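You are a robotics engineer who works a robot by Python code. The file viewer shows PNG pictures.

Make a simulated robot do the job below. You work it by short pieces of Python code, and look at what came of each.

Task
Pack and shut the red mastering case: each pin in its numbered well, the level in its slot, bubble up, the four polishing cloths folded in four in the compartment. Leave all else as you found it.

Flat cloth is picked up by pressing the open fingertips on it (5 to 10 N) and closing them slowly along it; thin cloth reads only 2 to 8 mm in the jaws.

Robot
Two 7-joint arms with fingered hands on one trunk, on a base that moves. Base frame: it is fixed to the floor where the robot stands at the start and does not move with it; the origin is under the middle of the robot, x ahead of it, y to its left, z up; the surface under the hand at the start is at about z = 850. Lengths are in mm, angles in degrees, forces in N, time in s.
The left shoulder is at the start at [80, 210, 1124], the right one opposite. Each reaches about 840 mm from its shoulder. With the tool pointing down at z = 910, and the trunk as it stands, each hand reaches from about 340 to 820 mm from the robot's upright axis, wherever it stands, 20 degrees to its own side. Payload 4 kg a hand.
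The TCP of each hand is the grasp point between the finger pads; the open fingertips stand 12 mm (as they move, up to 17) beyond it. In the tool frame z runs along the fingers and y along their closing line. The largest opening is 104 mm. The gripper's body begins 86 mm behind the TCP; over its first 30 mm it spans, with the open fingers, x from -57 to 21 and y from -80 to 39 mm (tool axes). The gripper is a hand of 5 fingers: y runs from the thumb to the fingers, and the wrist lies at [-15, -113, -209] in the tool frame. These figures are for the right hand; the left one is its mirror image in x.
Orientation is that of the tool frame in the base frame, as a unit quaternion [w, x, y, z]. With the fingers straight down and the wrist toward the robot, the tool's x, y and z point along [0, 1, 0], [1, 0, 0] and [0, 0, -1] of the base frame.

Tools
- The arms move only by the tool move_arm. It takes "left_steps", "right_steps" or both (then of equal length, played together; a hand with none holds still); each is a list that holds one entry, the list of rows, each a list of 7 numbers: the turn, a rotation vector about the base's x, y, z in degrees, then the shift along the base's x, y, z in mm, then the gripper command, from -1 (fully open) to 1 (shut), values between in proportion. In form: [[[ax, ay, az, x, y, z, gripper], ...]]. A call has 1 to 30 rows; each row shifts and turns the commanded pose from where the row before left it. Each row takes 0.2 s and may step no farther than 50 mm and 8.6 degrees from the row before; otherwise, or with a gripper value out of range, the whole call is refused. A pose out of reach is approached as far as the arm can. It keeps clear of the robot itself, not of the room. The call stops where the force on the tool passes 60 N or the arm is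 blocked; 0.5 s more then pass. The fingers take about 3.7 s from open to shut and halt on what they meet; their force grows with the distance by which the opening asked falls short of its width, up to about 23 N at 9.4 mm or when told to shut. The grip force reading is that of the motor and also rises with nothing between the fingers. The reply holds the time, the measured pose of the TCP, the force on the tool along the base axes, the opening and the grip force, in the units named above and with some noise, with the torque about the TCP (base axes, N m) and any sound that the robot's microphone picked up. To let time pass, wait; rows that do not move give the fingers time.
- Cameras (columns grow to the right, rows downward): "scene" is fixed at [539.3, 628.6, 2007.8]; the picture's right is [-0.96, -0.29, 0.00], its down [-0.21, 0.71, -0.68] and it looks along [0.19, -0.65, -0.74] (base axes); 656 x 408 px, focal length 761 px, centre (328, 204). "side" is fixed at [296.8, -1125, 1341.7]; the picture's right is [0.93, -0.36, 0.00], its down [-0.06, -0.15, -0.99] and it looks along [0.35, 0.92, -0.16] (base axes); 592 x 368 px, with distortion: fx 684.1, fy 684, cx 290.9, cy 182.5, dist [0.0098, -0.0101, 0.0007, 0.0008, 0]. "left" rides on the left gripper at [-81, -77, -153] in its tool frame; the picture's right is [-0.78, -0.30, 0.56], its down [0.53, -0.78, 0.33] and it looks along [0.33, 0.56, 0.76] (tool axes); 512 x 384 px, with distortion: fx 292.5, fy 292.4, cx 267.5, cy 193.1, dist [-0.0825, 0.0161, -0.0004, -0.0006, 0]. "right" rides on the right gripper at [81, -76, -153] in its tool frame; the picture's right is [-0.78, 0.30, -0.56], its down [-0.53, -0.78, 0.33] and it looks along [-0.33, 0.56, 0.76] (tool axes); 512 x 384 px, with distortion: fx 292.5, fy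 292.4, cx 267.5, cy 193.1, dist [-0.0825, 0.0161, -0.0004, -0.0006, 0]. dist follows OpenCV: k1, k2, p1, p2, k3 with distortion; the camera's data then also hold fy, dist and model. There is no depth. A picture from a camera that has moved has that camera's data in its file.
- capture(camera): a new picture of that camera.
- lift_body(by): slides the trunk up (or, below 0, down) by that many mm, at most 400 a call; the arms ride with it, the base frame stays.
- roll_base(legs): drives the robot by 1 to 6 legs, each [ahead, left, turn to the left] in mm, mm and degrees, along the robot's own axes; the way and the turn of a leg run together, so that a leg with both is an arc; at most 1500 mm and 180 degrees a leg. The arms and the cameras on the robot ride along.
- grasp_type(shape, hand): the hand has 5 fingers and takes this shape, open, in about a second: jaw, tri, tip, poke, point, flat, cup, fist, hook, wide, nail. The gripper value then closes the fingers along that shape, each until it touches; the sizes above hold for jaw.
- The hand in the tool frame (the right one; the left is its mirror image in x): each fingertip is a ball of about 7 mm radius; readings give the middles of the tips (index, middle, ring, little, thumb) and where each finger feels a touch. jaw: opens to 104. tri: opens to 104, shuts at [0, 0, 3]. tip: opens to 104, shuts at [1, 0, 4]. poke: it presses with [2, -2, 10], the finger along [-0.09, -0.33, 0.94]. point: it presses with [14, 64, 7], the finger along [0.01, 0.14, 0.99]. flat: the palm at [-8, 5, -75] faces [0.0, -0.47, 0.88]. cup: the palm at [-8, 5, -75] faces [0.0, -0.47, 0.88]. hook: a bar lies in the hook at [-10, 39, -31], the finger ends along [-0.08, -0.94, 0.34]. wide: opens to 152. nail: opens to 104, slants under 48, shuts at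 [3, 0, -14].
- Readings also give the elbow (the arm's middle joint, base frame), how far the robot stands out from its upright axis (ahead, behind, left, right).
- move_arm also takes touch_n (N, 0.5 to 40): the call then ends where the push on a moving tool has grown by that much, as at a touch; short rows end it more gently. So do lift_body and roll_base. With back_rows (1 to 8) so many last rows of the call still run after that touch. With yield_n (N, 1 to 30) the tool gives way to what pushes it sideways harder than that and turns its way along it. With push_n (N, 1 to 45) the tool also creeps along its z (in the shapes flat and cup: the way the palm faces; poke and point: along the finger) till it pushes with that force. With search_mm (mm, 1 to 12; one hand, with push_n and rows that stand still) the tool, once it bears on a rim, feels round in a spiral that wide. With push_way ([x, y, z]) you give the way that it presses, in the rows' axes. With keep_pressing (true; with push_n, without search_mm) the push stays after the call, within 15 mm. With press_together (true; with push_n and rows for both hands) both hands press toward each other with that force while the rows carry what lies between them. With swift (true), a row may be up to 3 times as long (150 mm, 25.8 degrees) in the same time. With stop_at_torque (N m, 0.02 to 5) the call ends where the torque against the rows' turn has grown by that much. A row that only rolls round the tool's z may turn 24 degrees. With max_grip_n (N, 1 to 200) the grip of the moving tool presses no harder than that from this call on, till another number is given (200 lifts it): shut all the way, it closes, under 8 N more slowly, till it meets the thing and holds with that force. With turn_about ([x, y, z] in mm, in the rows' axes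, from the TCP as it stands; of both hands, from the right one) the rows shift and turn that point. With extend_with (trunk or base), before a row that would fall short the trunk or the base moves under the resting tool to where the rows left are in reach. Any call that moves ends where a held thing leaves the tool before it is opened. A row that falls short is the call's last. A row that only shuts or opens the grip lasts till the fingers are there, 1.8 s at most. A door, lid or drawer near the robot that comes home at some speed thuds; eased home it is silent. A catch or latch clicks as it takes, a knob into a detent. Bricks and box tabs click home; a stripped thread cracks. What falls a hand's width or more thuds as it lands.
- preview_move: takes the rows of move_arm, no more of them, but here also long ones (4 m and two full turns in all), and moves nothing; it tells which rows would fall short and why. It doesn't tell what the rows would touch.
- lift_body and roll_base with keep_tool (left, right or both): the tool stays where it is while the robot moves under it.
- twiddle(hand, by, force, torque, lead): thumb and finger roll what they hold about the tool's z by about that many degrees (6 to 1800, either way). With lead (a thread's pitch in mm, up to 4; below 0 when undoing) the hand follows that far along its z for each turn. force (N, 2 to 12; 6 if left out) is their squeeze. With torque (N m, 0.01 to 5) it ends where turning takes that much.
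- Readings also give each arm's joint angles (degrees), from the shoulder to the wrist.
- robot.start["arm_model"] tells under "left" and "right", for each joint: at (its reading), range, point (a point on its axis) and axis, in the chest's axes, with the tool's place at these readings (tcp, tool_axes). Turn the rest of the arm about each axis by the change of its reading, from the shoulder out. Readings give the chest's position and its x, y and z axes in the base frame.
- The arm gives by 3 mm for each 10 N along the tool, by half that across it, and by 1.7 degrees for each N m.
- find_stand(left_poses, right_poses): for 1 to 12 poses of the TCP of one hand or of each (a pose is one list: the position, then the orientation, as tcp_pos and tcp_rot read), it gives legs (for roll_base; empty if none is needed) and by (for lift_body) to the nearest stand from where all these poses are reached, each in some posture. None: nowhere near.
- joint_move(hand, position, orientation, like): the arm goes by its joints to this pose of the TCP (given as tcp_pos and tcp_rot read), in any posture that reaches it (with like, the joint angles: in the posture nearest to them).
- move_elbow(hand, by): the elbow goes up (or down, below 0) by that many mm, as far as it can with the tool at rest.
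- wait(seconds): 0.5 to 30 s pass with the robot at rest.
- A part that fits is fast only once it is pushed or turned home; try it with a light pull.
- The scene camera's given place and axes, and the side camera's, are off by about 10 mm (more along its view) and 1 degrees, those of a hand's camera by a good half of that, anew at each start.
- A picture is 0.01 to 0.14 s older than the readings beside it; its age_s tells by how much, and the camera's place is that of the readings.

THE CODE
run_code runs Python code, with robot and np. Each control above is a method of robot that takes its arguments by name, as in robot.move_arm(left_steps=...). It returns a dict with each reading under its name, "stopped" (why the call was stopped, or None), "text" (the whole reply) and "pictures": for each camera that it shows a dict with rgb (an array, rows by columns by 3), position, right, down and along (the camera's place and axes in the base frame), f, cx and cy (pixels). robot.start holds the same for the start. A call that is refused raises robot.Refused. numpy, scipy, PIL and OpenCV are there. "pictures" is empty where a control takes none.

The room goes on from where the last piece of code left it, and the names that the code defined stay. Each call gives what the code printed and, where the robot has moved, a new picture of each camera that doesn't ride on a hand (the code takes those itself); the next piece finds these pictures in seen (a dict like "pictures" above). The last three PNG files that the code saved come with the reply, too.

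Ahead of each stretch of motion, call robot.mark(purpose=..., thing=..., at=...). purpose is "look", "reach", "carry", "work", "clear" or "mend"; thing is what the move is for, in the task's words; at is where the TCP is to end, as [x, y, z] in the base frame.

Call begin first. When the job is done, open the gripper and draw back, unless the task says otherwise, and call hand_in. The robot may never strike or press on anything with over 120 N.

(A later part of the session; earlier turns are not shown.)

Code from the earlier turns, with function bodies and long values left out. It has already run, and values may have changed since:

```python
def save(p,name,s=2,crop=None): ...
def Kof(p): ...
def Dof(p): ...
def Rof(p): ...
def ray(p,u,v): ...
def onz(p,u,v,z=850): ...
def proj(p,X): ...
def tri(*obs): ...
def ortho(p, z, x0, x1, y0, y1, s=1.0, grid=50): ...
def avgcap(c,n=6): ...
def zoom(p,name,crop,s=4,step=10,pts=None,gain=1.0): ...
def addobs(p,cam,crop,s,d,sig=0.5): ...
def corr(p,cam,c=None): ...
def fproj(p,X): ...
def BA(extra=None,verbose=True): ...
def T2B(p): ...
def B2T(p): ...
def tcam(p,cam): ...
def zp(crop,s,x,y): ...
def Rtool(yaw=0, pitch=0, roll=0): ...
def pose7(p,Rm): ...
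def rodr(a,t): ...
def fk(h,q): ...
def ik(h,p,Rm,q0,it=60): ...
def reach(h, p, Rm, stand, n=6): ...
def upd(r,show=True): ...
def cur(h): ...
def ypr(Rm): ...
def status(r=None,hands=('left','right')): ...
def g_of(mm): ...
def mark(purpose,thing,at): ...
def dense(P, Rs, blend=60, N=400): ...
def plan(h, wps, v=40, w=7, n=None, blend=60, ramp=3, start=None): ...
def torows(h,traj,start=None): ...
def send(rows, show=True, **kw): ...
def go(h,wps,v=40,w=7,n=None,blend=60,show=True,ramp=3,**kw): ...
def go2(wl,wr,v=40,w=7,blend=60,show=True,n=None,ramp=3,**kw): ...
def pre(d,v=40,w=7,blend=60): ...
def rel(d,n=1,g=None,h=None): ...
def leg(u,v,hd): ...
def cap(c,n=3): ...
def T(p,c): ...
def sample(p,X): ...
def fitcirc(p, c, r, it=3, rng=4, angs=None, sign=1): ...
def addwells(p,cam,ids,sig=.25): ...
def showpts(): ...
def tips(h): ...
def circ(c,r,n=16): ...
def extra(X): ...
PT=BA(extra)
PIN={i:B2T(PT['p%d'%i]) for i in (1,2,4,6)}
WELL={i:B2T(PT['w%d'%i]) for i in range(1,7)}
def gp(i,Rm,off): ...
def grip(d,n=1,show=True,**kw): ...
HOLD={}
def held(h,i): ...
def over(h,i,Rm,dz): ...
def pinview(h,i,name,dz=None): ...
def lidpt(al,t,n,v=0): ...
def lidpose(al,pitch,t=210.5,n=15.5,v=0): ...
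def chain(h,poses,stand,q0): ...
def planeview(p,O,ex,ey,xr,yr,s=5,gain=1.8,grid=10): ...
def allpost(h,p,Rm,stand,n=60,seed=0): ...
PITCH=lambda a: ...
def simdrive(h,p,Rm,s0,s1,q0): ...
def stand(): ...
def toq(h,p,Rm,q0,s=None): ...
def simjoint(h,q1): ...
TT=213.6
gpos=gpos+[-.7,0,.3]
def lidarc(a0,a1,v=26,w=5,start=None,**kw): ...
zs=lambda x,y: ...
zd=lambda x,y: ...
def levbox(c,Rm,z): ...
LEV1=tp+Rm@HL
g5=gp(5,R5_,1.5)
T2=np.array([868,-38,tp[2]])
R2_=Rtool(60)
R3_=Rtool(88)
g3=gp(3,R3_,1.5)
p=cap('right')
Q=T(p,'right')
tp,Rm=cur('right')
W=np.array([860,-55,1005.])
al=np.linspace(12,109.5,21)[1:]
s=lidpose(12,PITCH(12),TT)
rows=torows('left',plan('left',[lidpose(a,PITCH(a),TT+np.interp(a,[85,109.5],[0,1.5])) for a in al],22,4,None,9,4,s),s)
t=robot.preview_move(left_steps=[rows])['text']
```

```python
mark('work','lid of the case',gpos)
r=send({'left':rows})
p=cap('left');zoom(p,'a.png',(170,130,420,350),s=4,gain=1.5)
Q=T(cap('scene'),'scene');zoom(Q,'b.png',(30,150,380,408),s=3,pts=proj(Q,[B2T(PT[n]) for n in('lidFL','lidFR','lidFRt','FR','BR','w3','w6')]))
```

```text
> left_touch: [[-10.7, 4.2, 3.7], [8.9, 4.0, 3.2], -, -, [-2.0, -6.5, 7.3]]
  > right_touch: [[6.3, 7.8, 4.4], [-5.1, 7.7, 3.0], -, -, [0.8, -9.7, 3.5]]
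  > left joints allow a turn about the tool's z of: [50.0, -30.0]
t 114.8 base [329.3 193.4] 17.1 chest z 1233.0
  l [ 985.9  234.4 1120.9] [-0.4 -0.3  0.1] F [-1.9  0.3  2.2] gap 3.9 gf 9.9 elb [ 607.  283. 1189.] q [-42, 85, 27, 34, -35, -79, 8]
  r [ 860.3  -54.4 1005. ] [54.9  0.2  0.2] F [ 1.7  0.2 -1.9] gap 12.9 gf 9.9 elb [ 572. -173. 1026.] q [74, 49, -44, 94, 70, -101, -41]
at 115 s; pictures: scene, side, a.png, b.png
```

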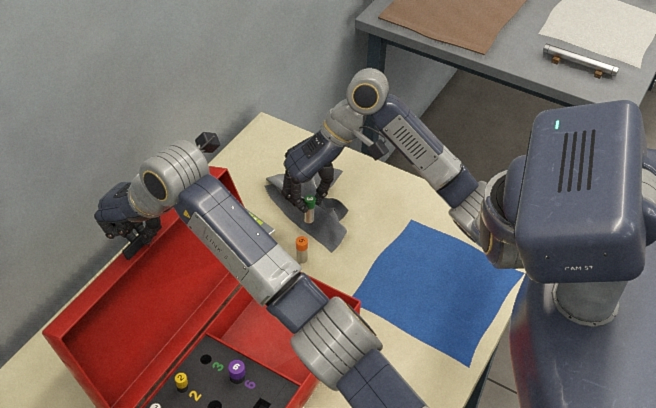

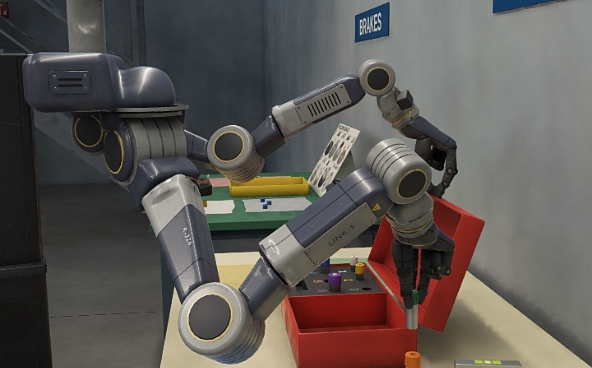

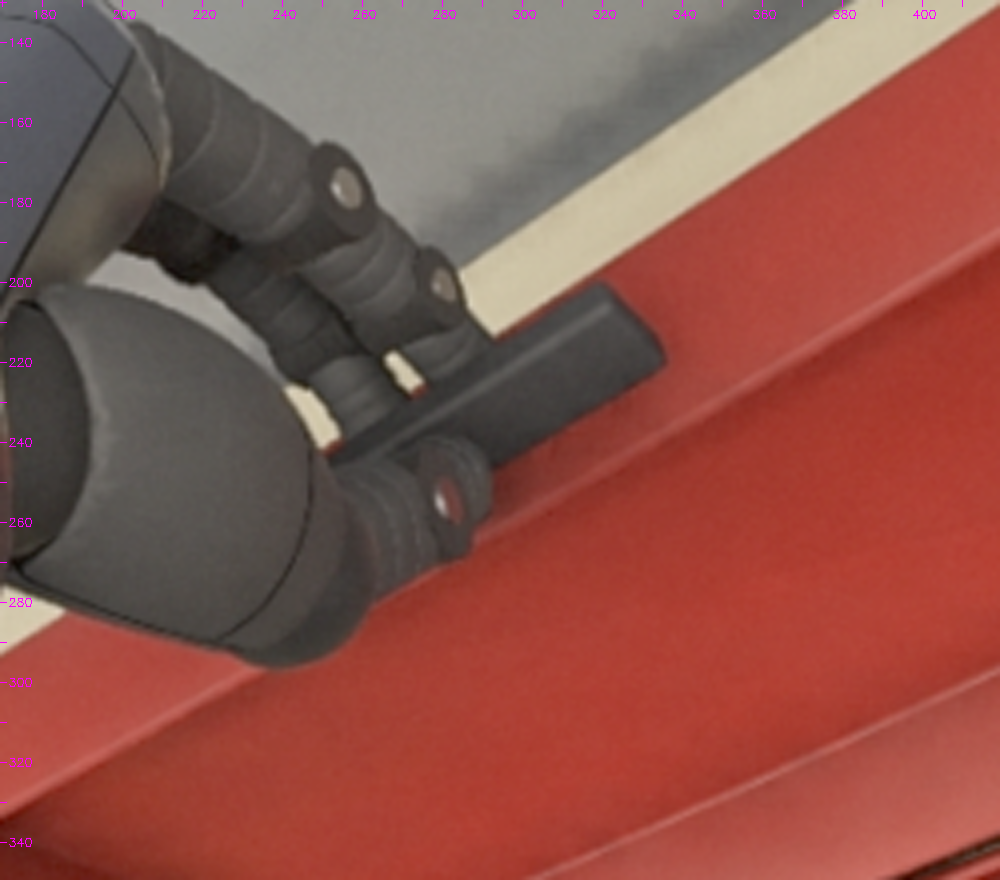

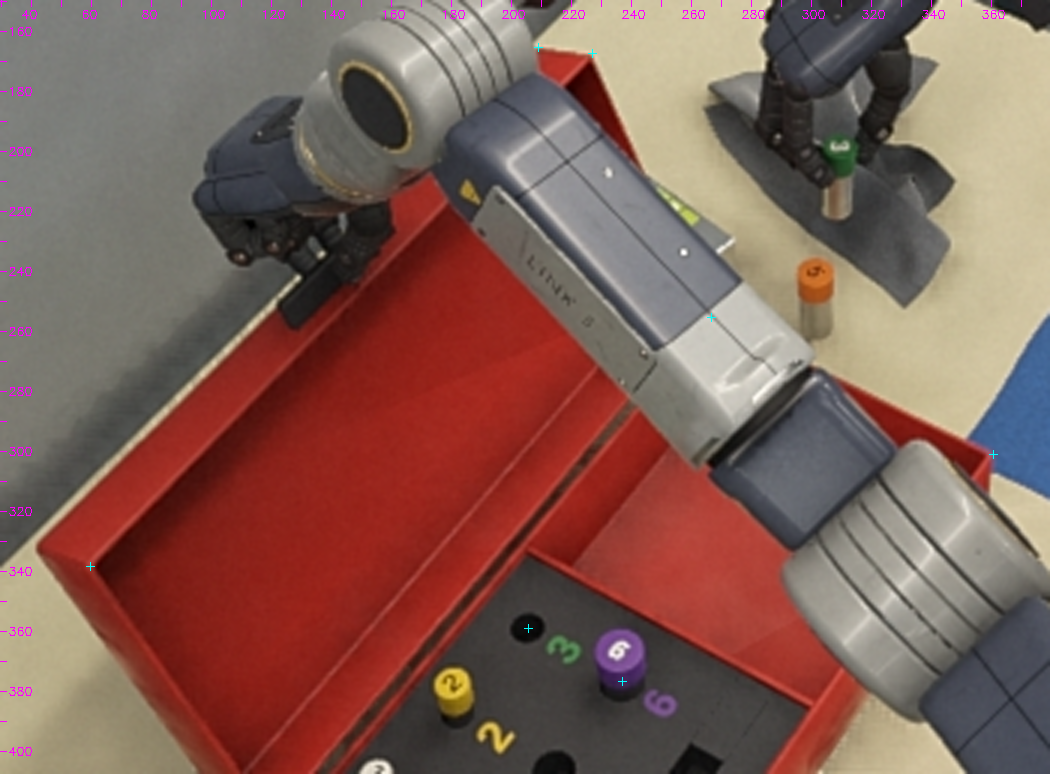

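```python
pl=cur('left')[0]
mark('clear','lid of the case',[740,700,1130])
grip({'left':g_of(26)},show=False)
r=go('left',[(pl+[0,0,60],None,50),([880,420,1190],),([740,700,1130],Rtool(0))],v=40,blend=50,show=False)
Rr_=Rtool(45);t3=over('right',3,Rr_,5)
mark('carry','pin 3',t3)
r=go('right',[([855,100,1018],Rtool(50)),(np.r_[t3[:2],1015],Rr_),(t3,)],v=34,blend=40)
print(t3);p=pinview('right',3,'a.png');save(p,'b.png');save(cap('left'),'c.png')
```

```text
> right_touch: [[7.5, 8.0, 4.2], [-6.4, 7.0, 4.4], -, -, [1.1, -9.9, 3.4]]
  > right joints allow a turn about the tool's z of: [70.0, -170.0]
t 124.2 base [329.4 193.5] 17.1 chest z 1232.9
  l [ 738.7  700.4 1124.3] [-0.2  0.1  0.1] F [-1.2  0.2  0.7] gap 50.1 gf 0.1 elb [ 629.  471. 1159.] q [-4, 78, 52, 84, -29, -116, -66]
  r [861.  267.8 967.2] [45.3  0.1 -0.1] F [-0.  -0.2 -2.6] gap 12.4 gf 10.2 elb [ 670.  -55. 1024.] q [32, 48, -59, 98, 37, -82, 13]
[861.  266.5 966.6]
bottom-well [0.1 1.2 5.6]
at 124 s; pictures: scene, side, a.png, b.png, c.png
```

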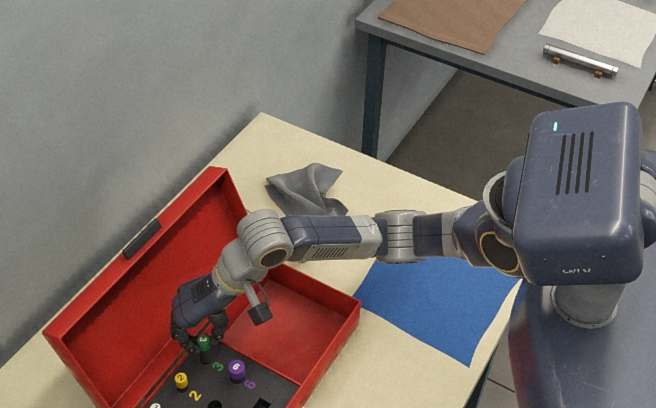

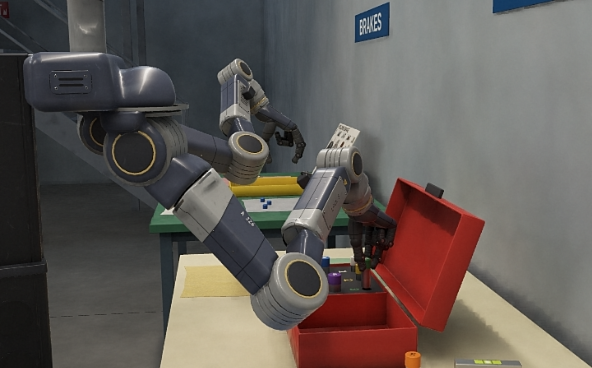

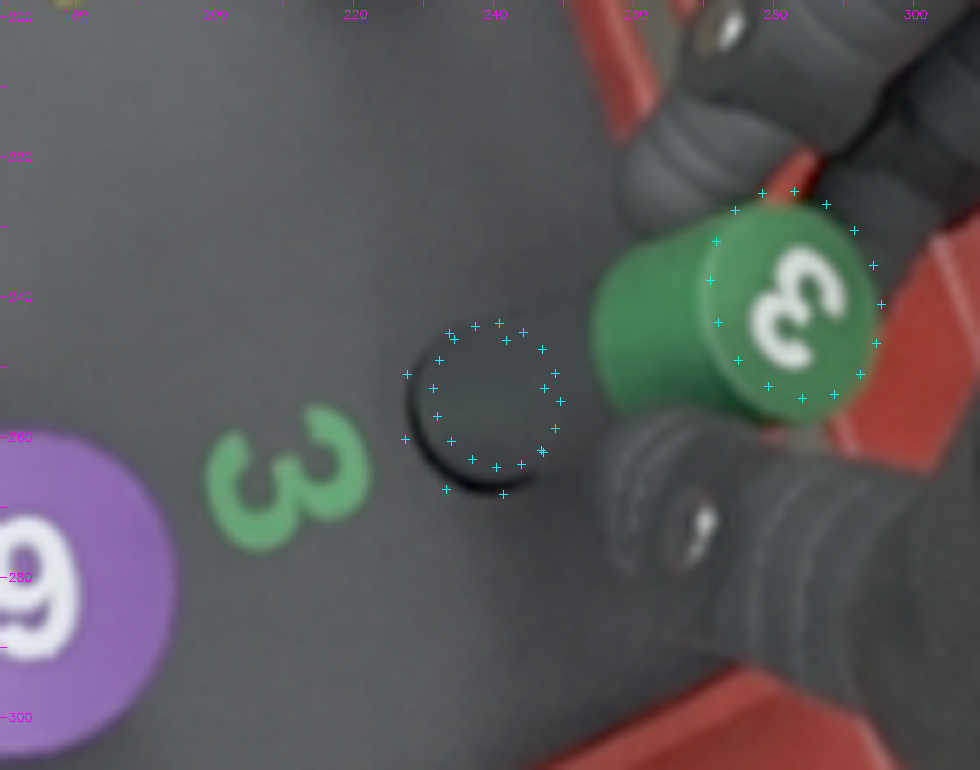

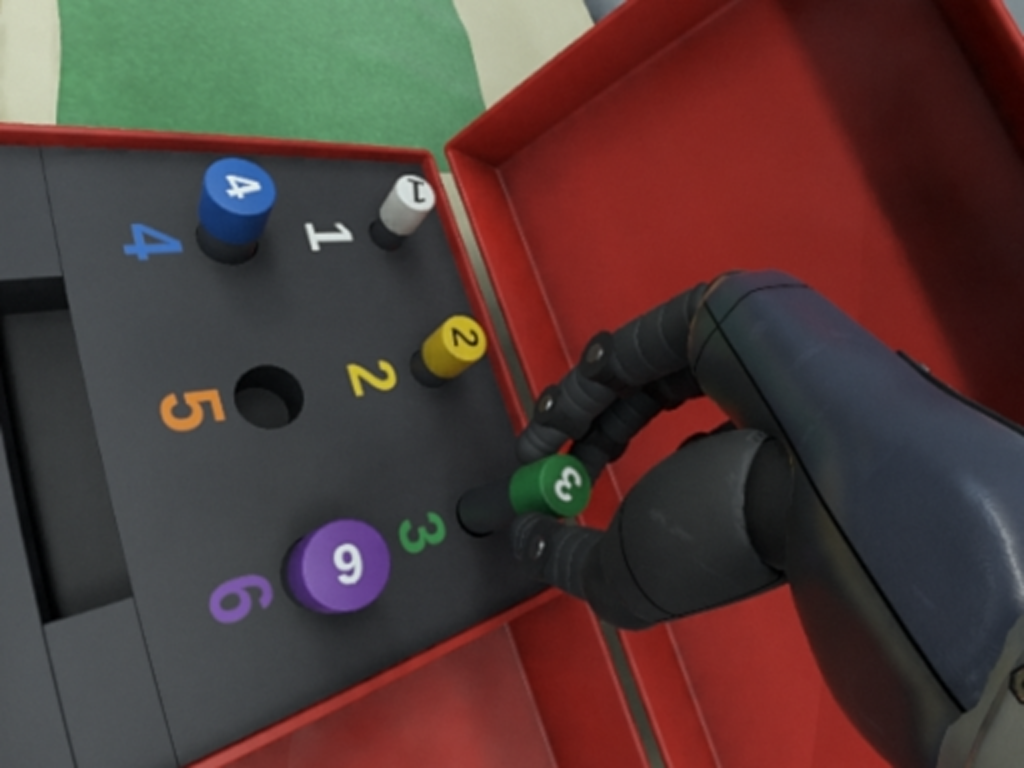

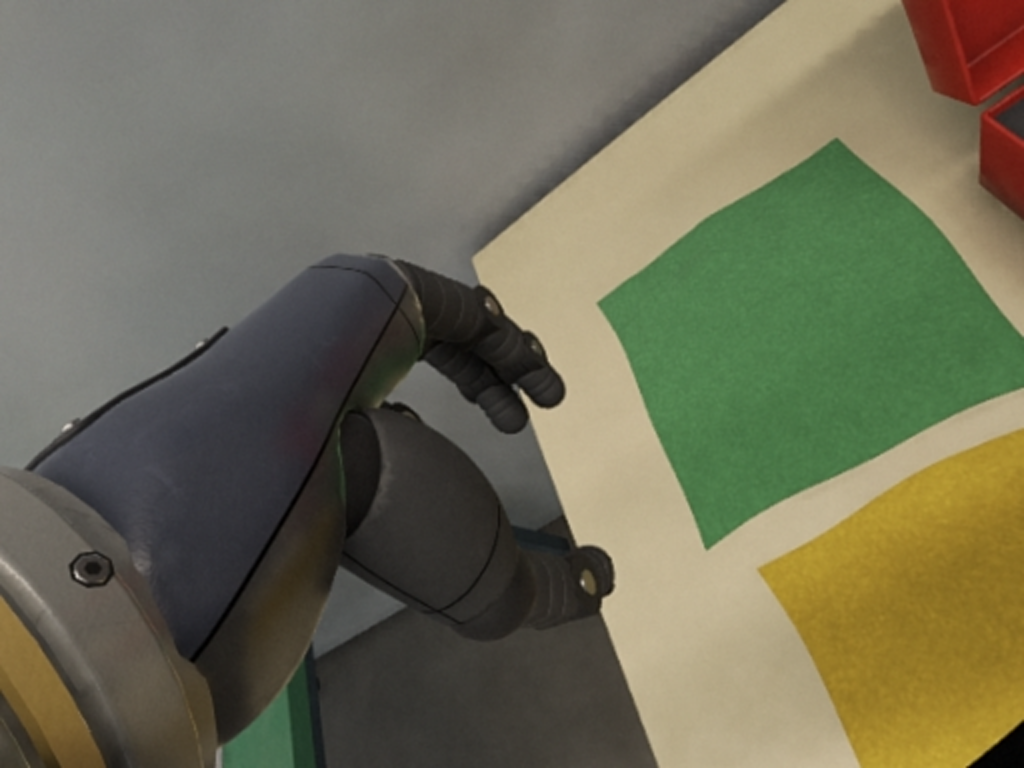

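```python
def pincorr(h,i,db,dw):
    Q=T(cap(h,1),h);tp,Rm=cur(h);b=tp+Rm@HOLD[h]
    bb=onz(Q,*(proj(Q,b)[0]+db),b[2]);ww=onz(Q,*(proj(Q,WELL[i])[0]+dw),WELL[i][2]);d=ww-bb;print('correction',d);return d
d=pincorr('right',3,[-1.7,1.5],[.7,-.1])
mark('carry','pin 3',t3-[0,0,29])
r=send({'right':rel([d[0],d[1],-1.5],1,h='right')+rel([0,0,-1],1,h='right')+rel([0,0,-29],8,h='right')},touch_n=5)
p=pinview('right',3,'a.png')
```

```text
correction [ 2.3 -0.7 -5.6]
STOPPED: stopped in row 10 (right hand): the force on the tool changed by as much as was asked; the commanded pose now lies on the row's line, as far along as the tool got
  > right_touch: [[7.1, 8.0, 3.6], [-4.8, 6.9, 4.4], -, -, [1.4, -10.1, 4.2]]
  > right joints allow a turn about the tool's z of: [80.0, -170.0]
  > stopped in row 10 (right hand): the force on the tool changed by as much as was asked; the commanded pose now lies on the row's line, as far along as the tool got
t 126.9 base [329.4 193.5] 17.1 chest z 1232.8
  l [ 738.7  700.3 1124.2] [-0.2  0.1  0.1] F [-1.3 -0.1  0.8] gap 50.1 gf 0.0 elb [ 629.  471. 1159.] q [-4, 78, 52, 84, -29, -116, -66]
  r [863.8 266.6 938.3] [45.3  0.1 -0.1] F [-0.2 -0.6 -0.7] gap 12.4 gf 9.7 elb [ 655.  -56. 1011.] q [33, 44, -61, 96, 35, -78, 10]
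bottom-well [  2.9   0.1 -23.3]
at 127 s; pictures: scene, side, a.png
```

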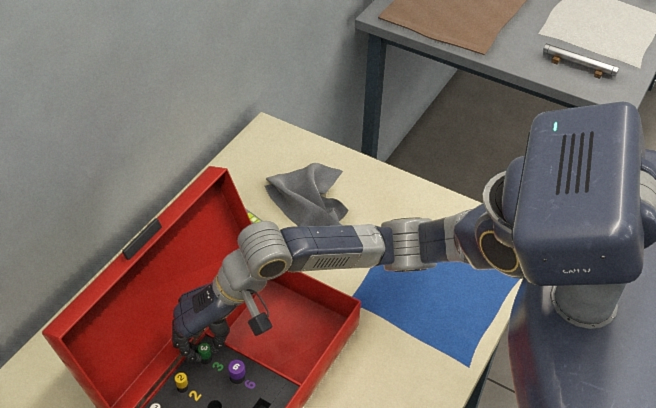

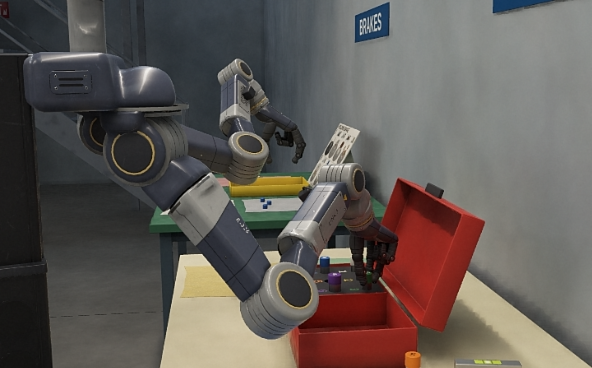

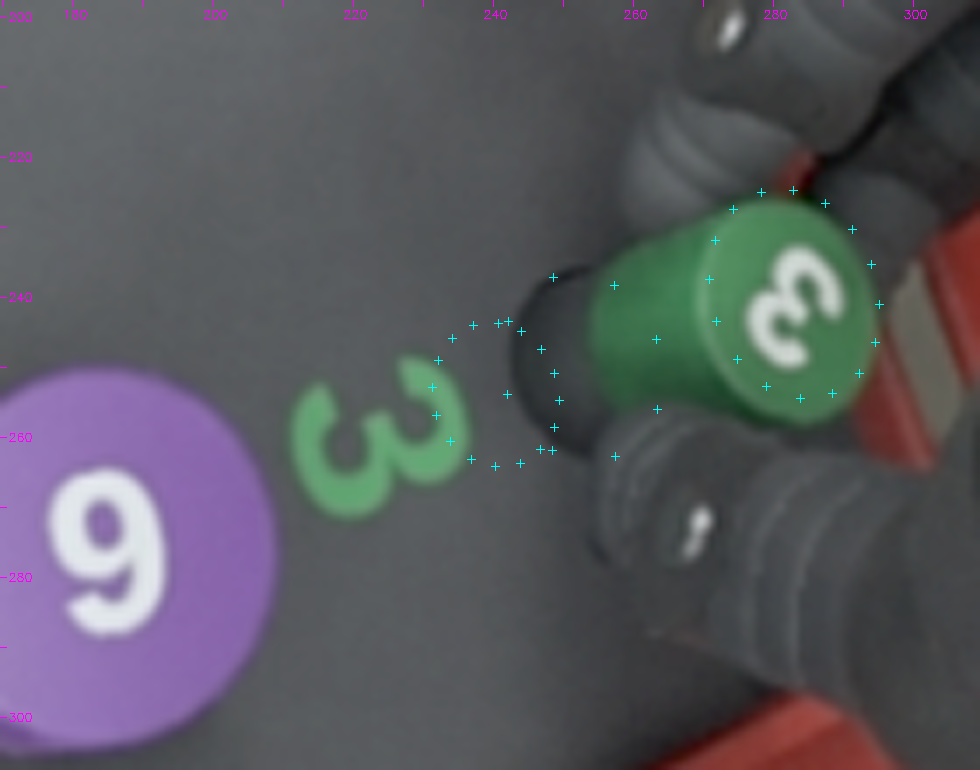

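```python
pr=cur('right')[0]
mark('clear','pin 3',pr+[0,0,50])
grip({'right':g_of(27)},show=False)
PIN[5]=np.array([868.3,-37.8,906]);R5_=Rtool(55);g5=gp(5,R5_,1.0)
mark('reach','pin 5',g5)
r=go('right',[(np.r_[pr[:2],1000],None,36),([855,100,1005],Rtool(50)),(np.r_[g5[:2],995],R5_),(g5+[0,0,28],)],v=36,blend=40)
p=cap('right');Q=T(p,'right');zoom(p,'a.png',(180,180,340,320),s=6,pts=np.vstack([proj(Q,circ(PIN[5],11.5))]),gain=1.3);save(p,'b.png')
cc,rr,e=fitcirc(Q,PIN[5],11.5,sign=0,rng=2.5);print(cc,rr,e)
```

```text
> right joints allow a turn about the tool's z of: [120.0, -140.0]
t 133.0 base [329.4 193.5] 17.1 chest z 1232.6
  l [ 738.8  699.5 1124.6] [-0.2  0.1  0.1] F [-0.9 -0.2  0.7] gap 50.1 gf 0.1 elb [ 629.  471. 1159.] q [-4, 78, 52, 84, -29, -116, -66]
  r [867.9 -38.7 926.7] [54.5 -0.3  0.1] F [ 1.1  0.5 -0.9] gap 35.9 gf 0.0 elb [ 549. -146.  994.] q [76, 40, -50, 91, 62, -92, -48]
[868.2 -37.4 906. ] 11.825369065926715 0.0724951104292817
at 133 s; pictures: scene, side, a.png, b.png
```

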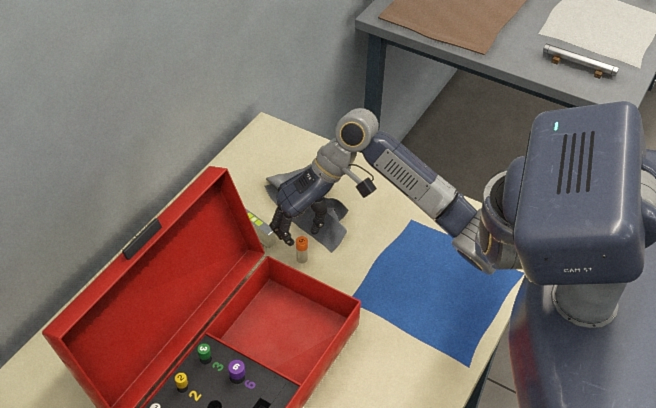

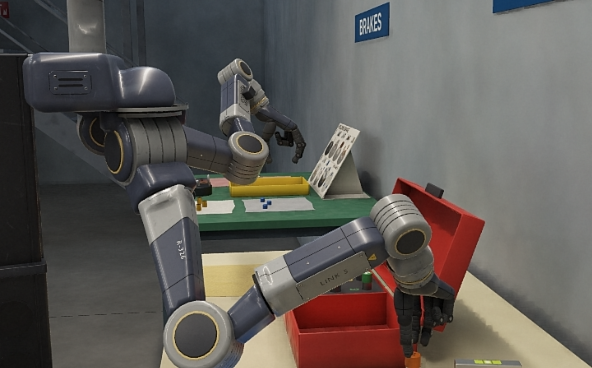

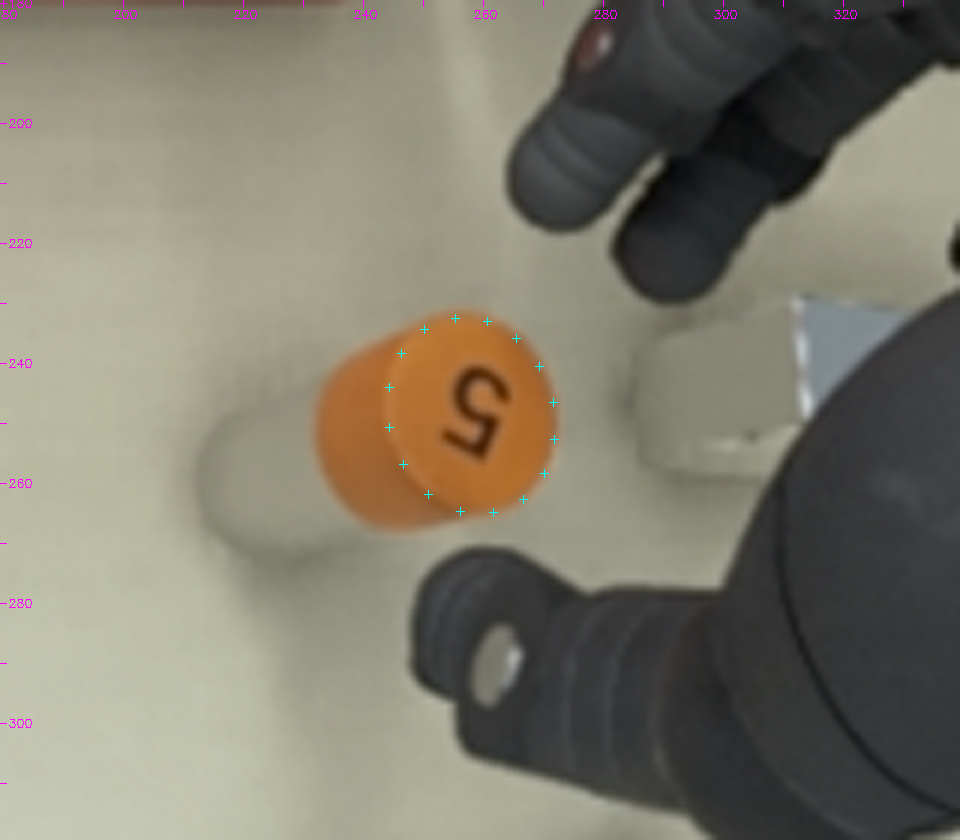

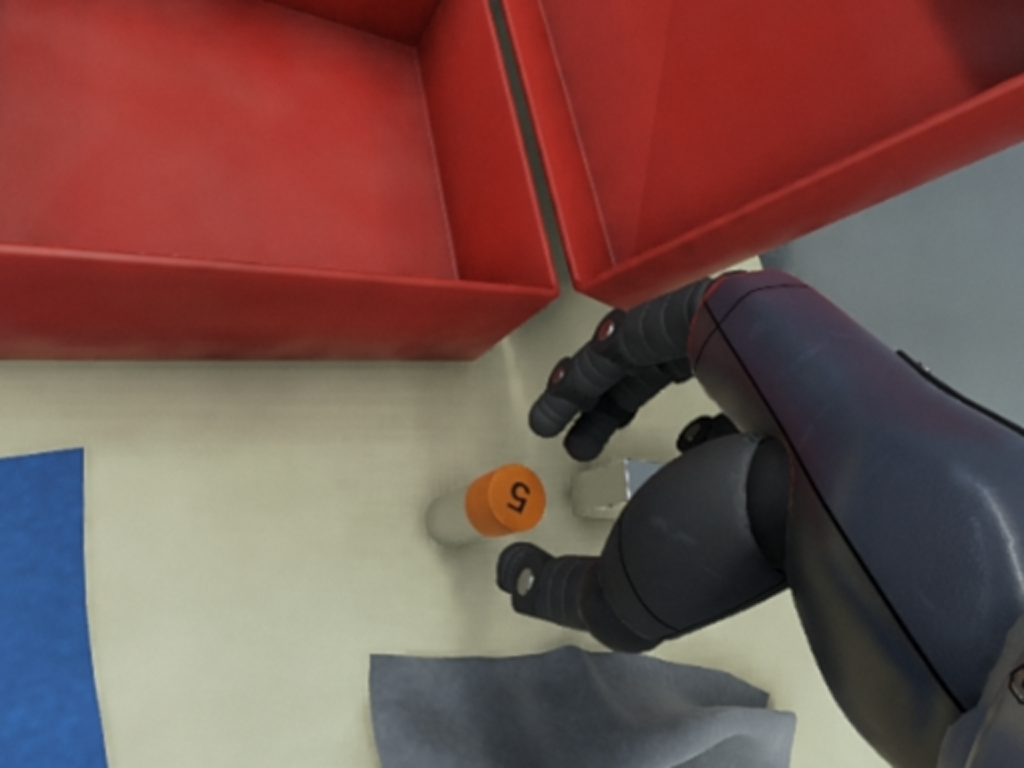

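```python
PIN[5]=cc;g5=gp(5,R5_,1.0)
r=go('right',[(g5,R5_)],v=12,show=False)
r=grip({'right':1.},max_grip_n=10,show=False);held('right',5)
tp,Rm=cur('right');Rr_=Rtool(45);t5=over('right',5,Rr_,5)
mark('carry','pin 5',t5)
r=go('right',[(np.r_[tp[:2],1015]-[10,0,0],),(np.r_[t5[:2],1020],Rr_),(t5,)],v=34,blend=40)
print(t5);p=pinview('right',5,'a.png');save(p,'b.png')
```

```text
bottom in tool [ 0.6  1.4 49.4]
  > right_touch: [[6.2, 11.6, 3.6], [-6.3, 9.6, 3.5], -, -, [0.7, -11.7, 2.6]]
  > right joints allow a turn about the tool's z of: [140.0, -190.0]
t 140.8 base [329.4 193.5] 17.1 chest z 1232.6
  l [ 738.6  700.6 1124.2] [-0.2  0.1  0.1] F [-0.1  0.2  1.6] gap 50.1 gf 0.1 elb [ 629.  471. 1159.] q [-4, 78, 52, 84, -29, -116, -66]
  r [798.  328.9 967.9] [45.1 -0.   0. ] F [-0.2 -1.2 -2.2] gap 14.0 gf 10.0 elb [ 679.  -17. 1024.] q [21, 48, -63, 102, 30, -86, 27]
[797.8 328.7 967.6]
bottom-well [0.1 0.2 5.3]
at 141 s; pictures: scene, side, a.png, b.png
```

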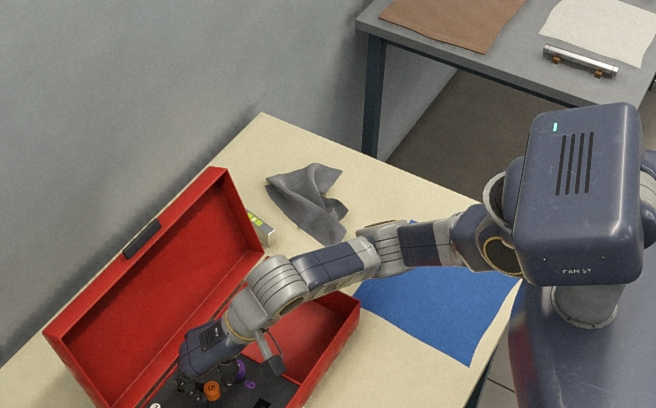

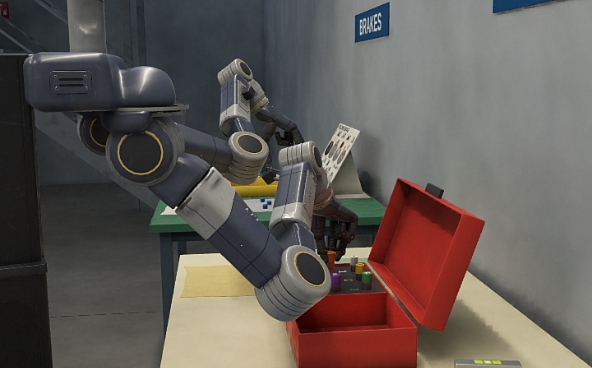

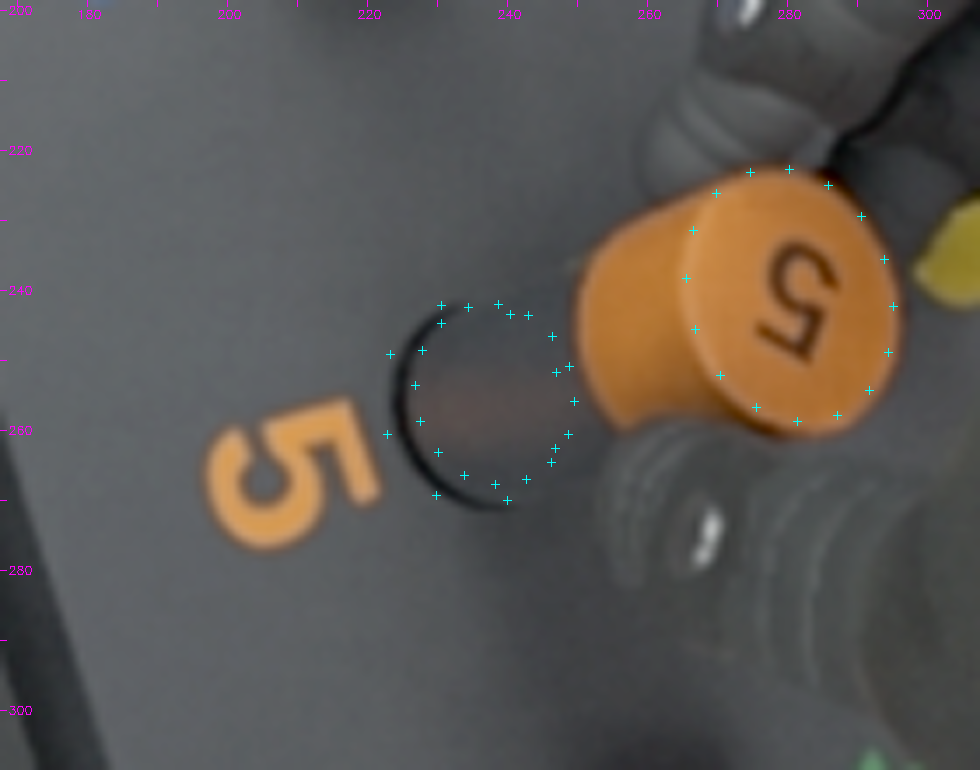

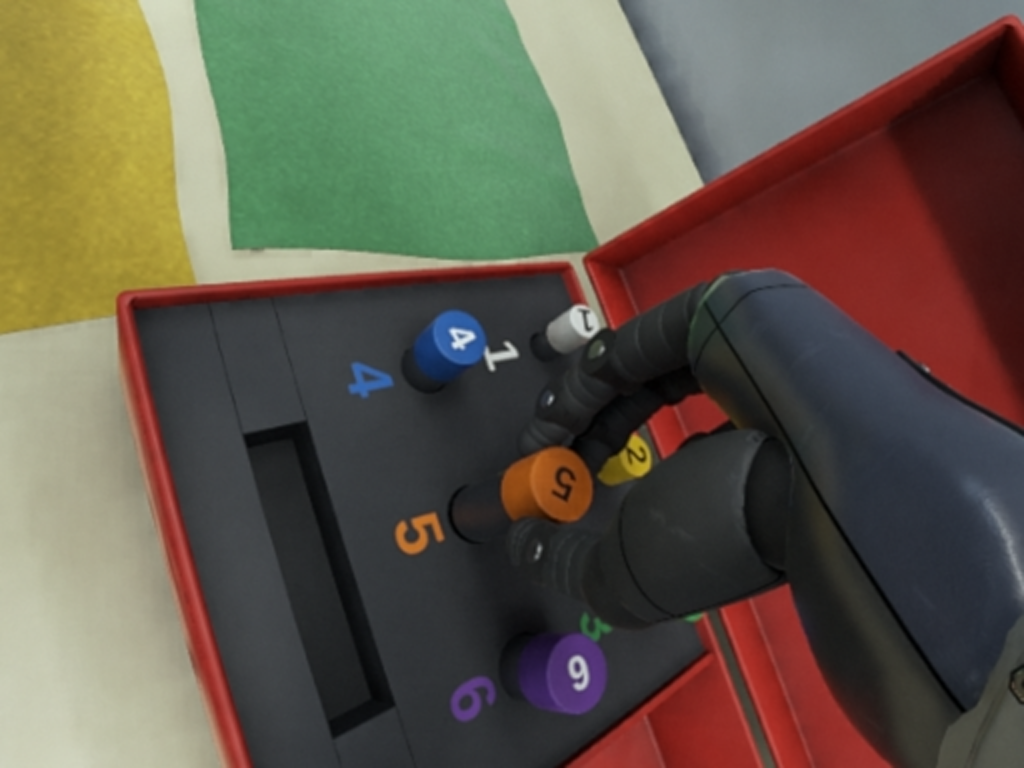

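```python
Q=T(p,'right');C=[onz(Q,*zp((0,0),2,x,y),913.2) for x,y in [(244,433),(305,420),(393,708),(333,738)]];print(C,np.mean(C,0))
d=pincorr('right',5,[-1.0,2.0],[1.2,.9])
mark('carry','pin 5',t5-[0,0,29])
r=send({'right':rel([d[0],d[1],-1.5],1,h='right')+rel([0,0,-1],1,h='right')+rel([0,0,-29],8,h='right')},touch_n=5)
p=pinview('right',5,'a.png')
```

```text
[array([725.6, 380.7, 913.2]), array([746.4, 380.8, 913.2]), array([746.3, 278. , 913.2]), array([725.5, 278.5, 913.2])] [736.  329.5 913.2]
correction [ 2.  -0.  -5.3]
  > right_touch: [[7.2, 9.5, 3.9], [-4.3, 8.3, 3.0], -, -, [1.1, -11.9, 2.5]]
  > right joints allow a turn about the tool's z of: [60.0, -180.0]
t 143.1 base [329.4 193.5] 17.1 chest z 1232.9
  l [ 738.3  700.5 1124.5] [-0.2  0.1  0.1] F [-0.1  0.2  1.6] gap 50.1 gf 0.0 elb [ 629.  471. 1159.] q [-4, 78, 52, 84, -29, -116, -66]
  r [800.4 328.9 938.9] [45.1 -0.   0. ] F [-0.3  0.3  2.4] gap 16.1 gf 10.1 elb [ 667.  -25. 1013.] q [24, 44, -66, 101, 27, -81, 26]
bottom-well [  2.6   0.2 -23.7]
at 143 s; pictures: scene, side, a.png
```

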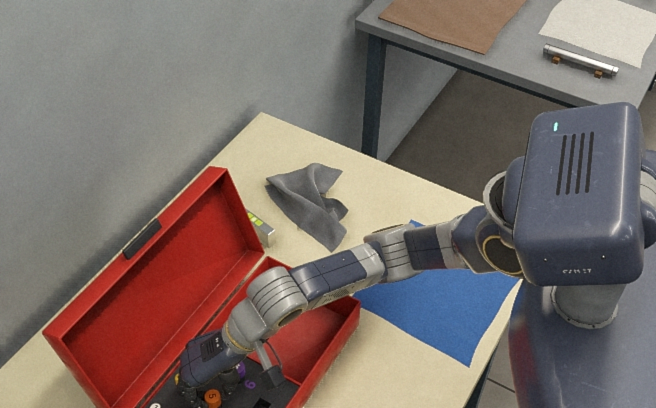

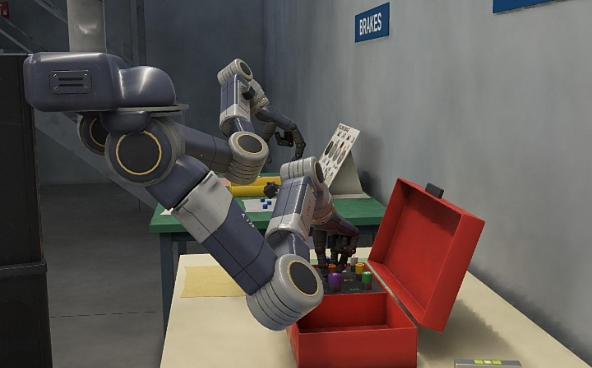

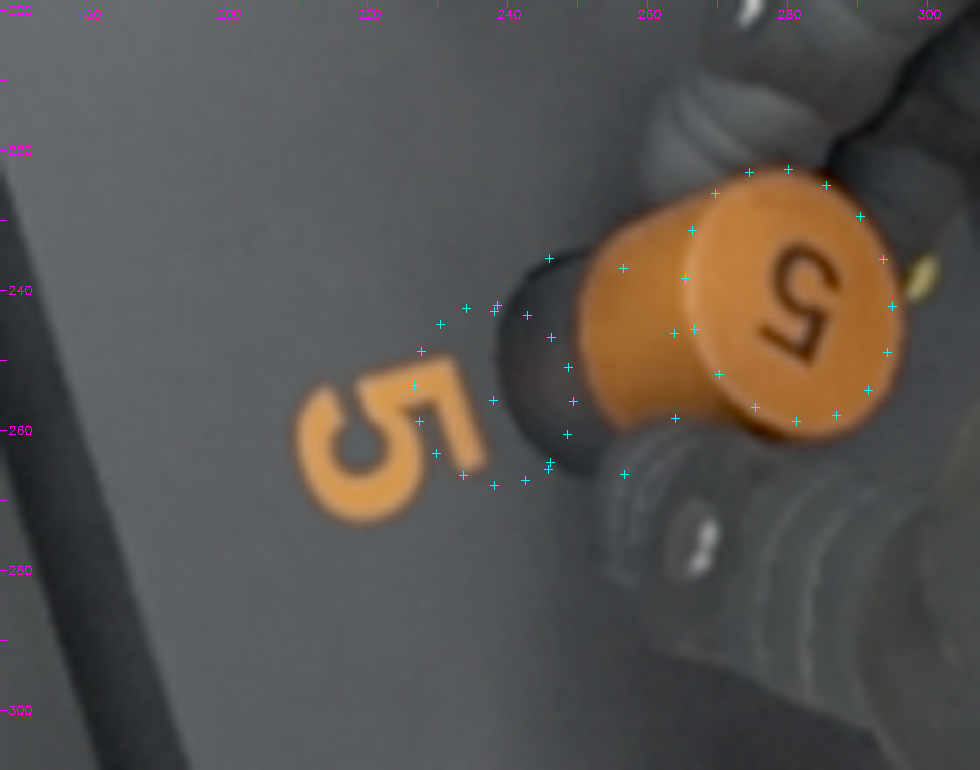

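```python
pr=cur('right')[0]
mark('clear','pin 5',pr+[0,0,50])
grip({'right':g_of(30)},show=False)
gl=np.r_[LEV1[:2],887.]+[0,-1,0];Rv=Rtool(78.5)
mark('reach','level',gl)
r=go('right',[(np.r_[pr[:2],1005],None,35),([850,-50,1005],Rtool(58)),(np.r_[gl[:2],975]+[0,-5,0],Rv),(gl+[0,0,30],)],v=38,blend=50)
p=cap('right');Q=T(p,'right');zoom(p,'a.png',(130,130,370,340),s=4,pts=np.vstack([proj(Q,levbox(LEV1,Rv,890)),proj(Q,levbox(LEV1,Rv,850)),proj(Q,[LEV1+[0,0,40]])]),gain=1.3);save(p,'b.png');P7=p
```

```text
> right joints allow a turn about the tool's z of: [210.0, -30.0]
t 149.5 base [329.4 193.5] 17.1 chest z 1233.4
  l [ 739.   699.5 1124.7] [-0.2  0.1  0.1] F [-0.4 -0.   1.4] gap 50.1 gf 0.1 elb [ 629.  471. 1159.] q [-4, 78, 53, 84, -29, -116, -66]
  r [984.6 -45.9 917. ] [78.4  0.1  0.2] F [-0.1  1.9  0.2] gap 34.5 gf 0.2 elb [ 676. -143. 1090.] q [51, 64, -46, 41, 77, -90, -83]
at 150 s; pictures: scene, side, a.png, b.png
```

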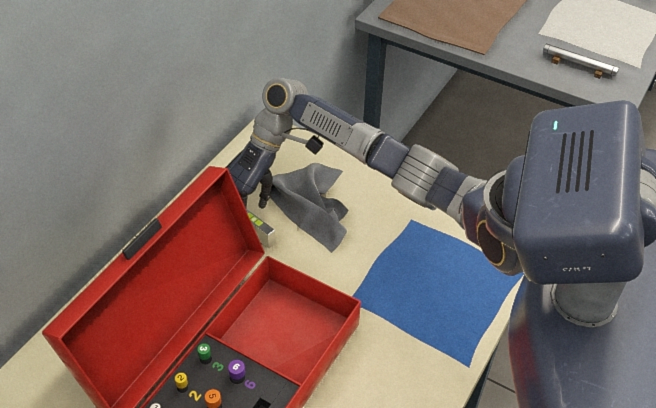

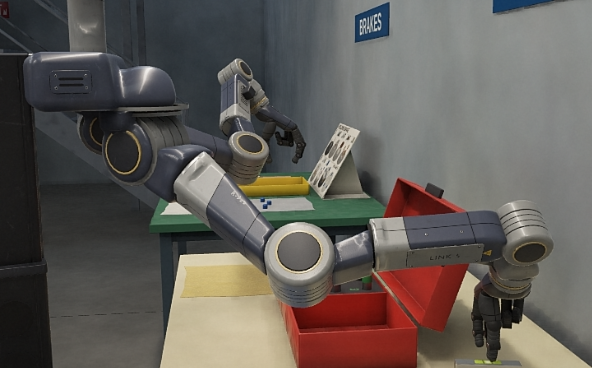

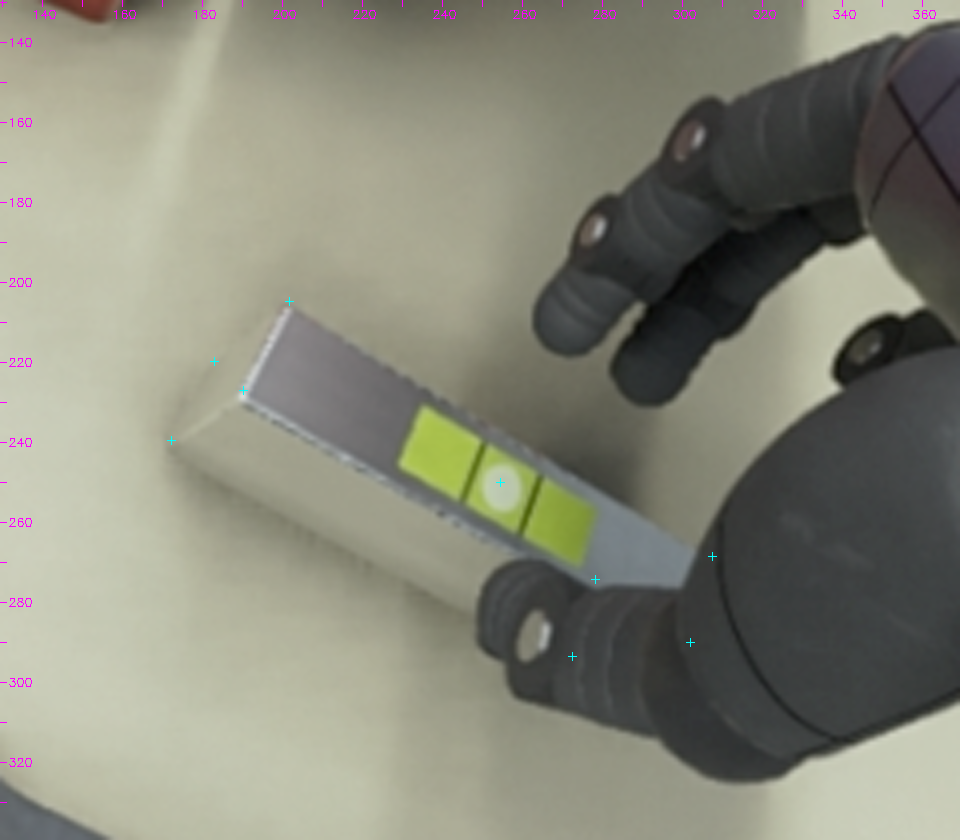

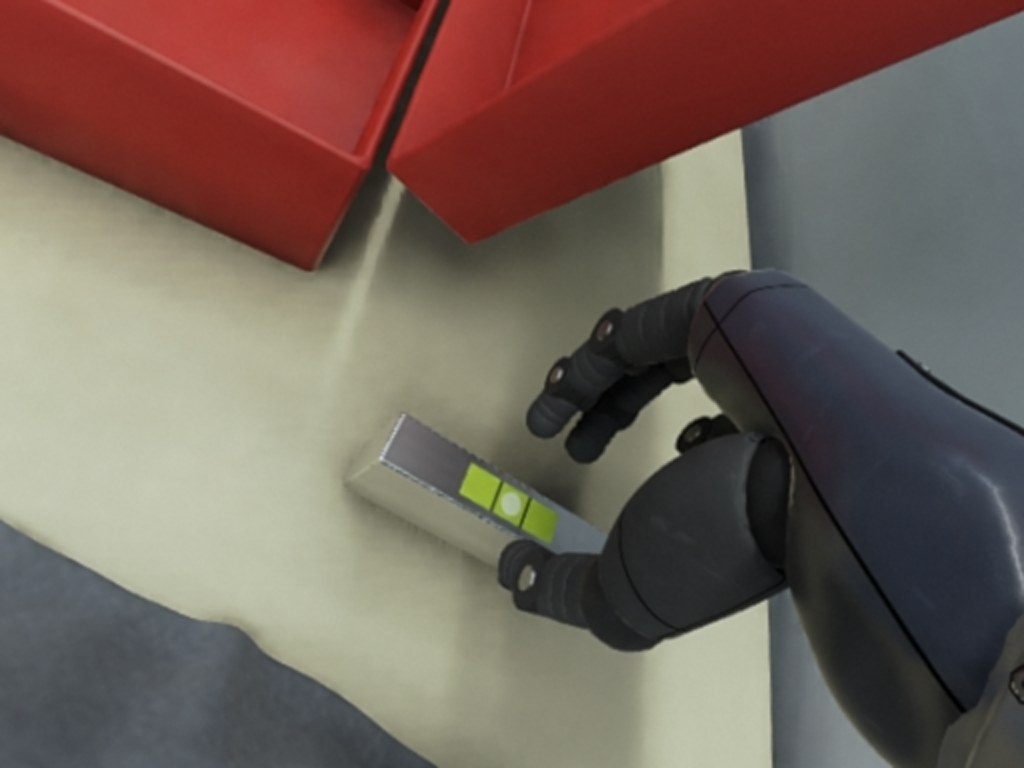

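```python
LEV1=LEV1+[0,-1,0];gl=np.r_[LEV1[:2],887.5]
r=go('right',[(gl,Rv)],v=12,show=False)
r=grip({'right':1.},max_grip_n=12)
tp,Rm=cur('right');HL=Rm.T@(np.r_[LEV1[:2],850]-tp);print(HL)
p=cap('right');Q=T(p,'right');zoom(p,'a.png',(130,130,370,340),s=4,pts=np.vstack([proj(Q,levbox(LEV1,Rm,890)),proj(Q,levbox(LEV1,Rm,850)),proj(Q,[LEV1+[0,0,40]])]),gain=1.3)
SLOT=np.array([735.7,329.8,913.2]);Rs=Rtool(0.1);ts=SLOT+[0,0,6]-Rs@HL
wl_=[(np.r_[tp[:2],960]+[-10,-5,0],),([830,-50,1000],Rtool(55)),([735,150,1000],Rtool(20)),(np.r_[ts[:2],995],Rs),(ts,)]
pre({'right':wl_},v=34,blend=50)
```

```text
> right_touch: [[9.9, 8.5, 3.8], [-9.2, 9.1, 3.3], -, -, [-0.2, -11.1, 2.7]]
  > right joints allow a turn about the tool's z of: [210.0, -20.0]
t 152.7 base [329.4 193.5] 17.1 chest z 1233.4
  l [ 739.   699.4 1124.7] [-0.2  0.1  0.1] F [-0.5 -0.   1.5] gap 50.1 gf 0.0 elb [ 629.  471. 1159.] q [-4, 78, 53, 84, -29, -116, -66]
  r [985.2 -45.9 888. ] [78.3 -0.2  0.1] F [0.7 0.4 0.1] gap 16.6 gf 11.7 elb [ 674. -136. 1081.] q [50, 62, -46, 38, 76, -88, -86]
[-0.1  0.3 38. ]
22 rows: every row is in reach
right fingertips at the last pose, as now bent (base frame): [[810.0, 140.0, 953.0], [807.0, 122.0, 954.0], [782.0, 112.0, 1017.0], [779.0, 102.0, 1023.0], [780.0, 138.0, 954.0]]
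at 153 s; pictures: scene, side, a.png
```

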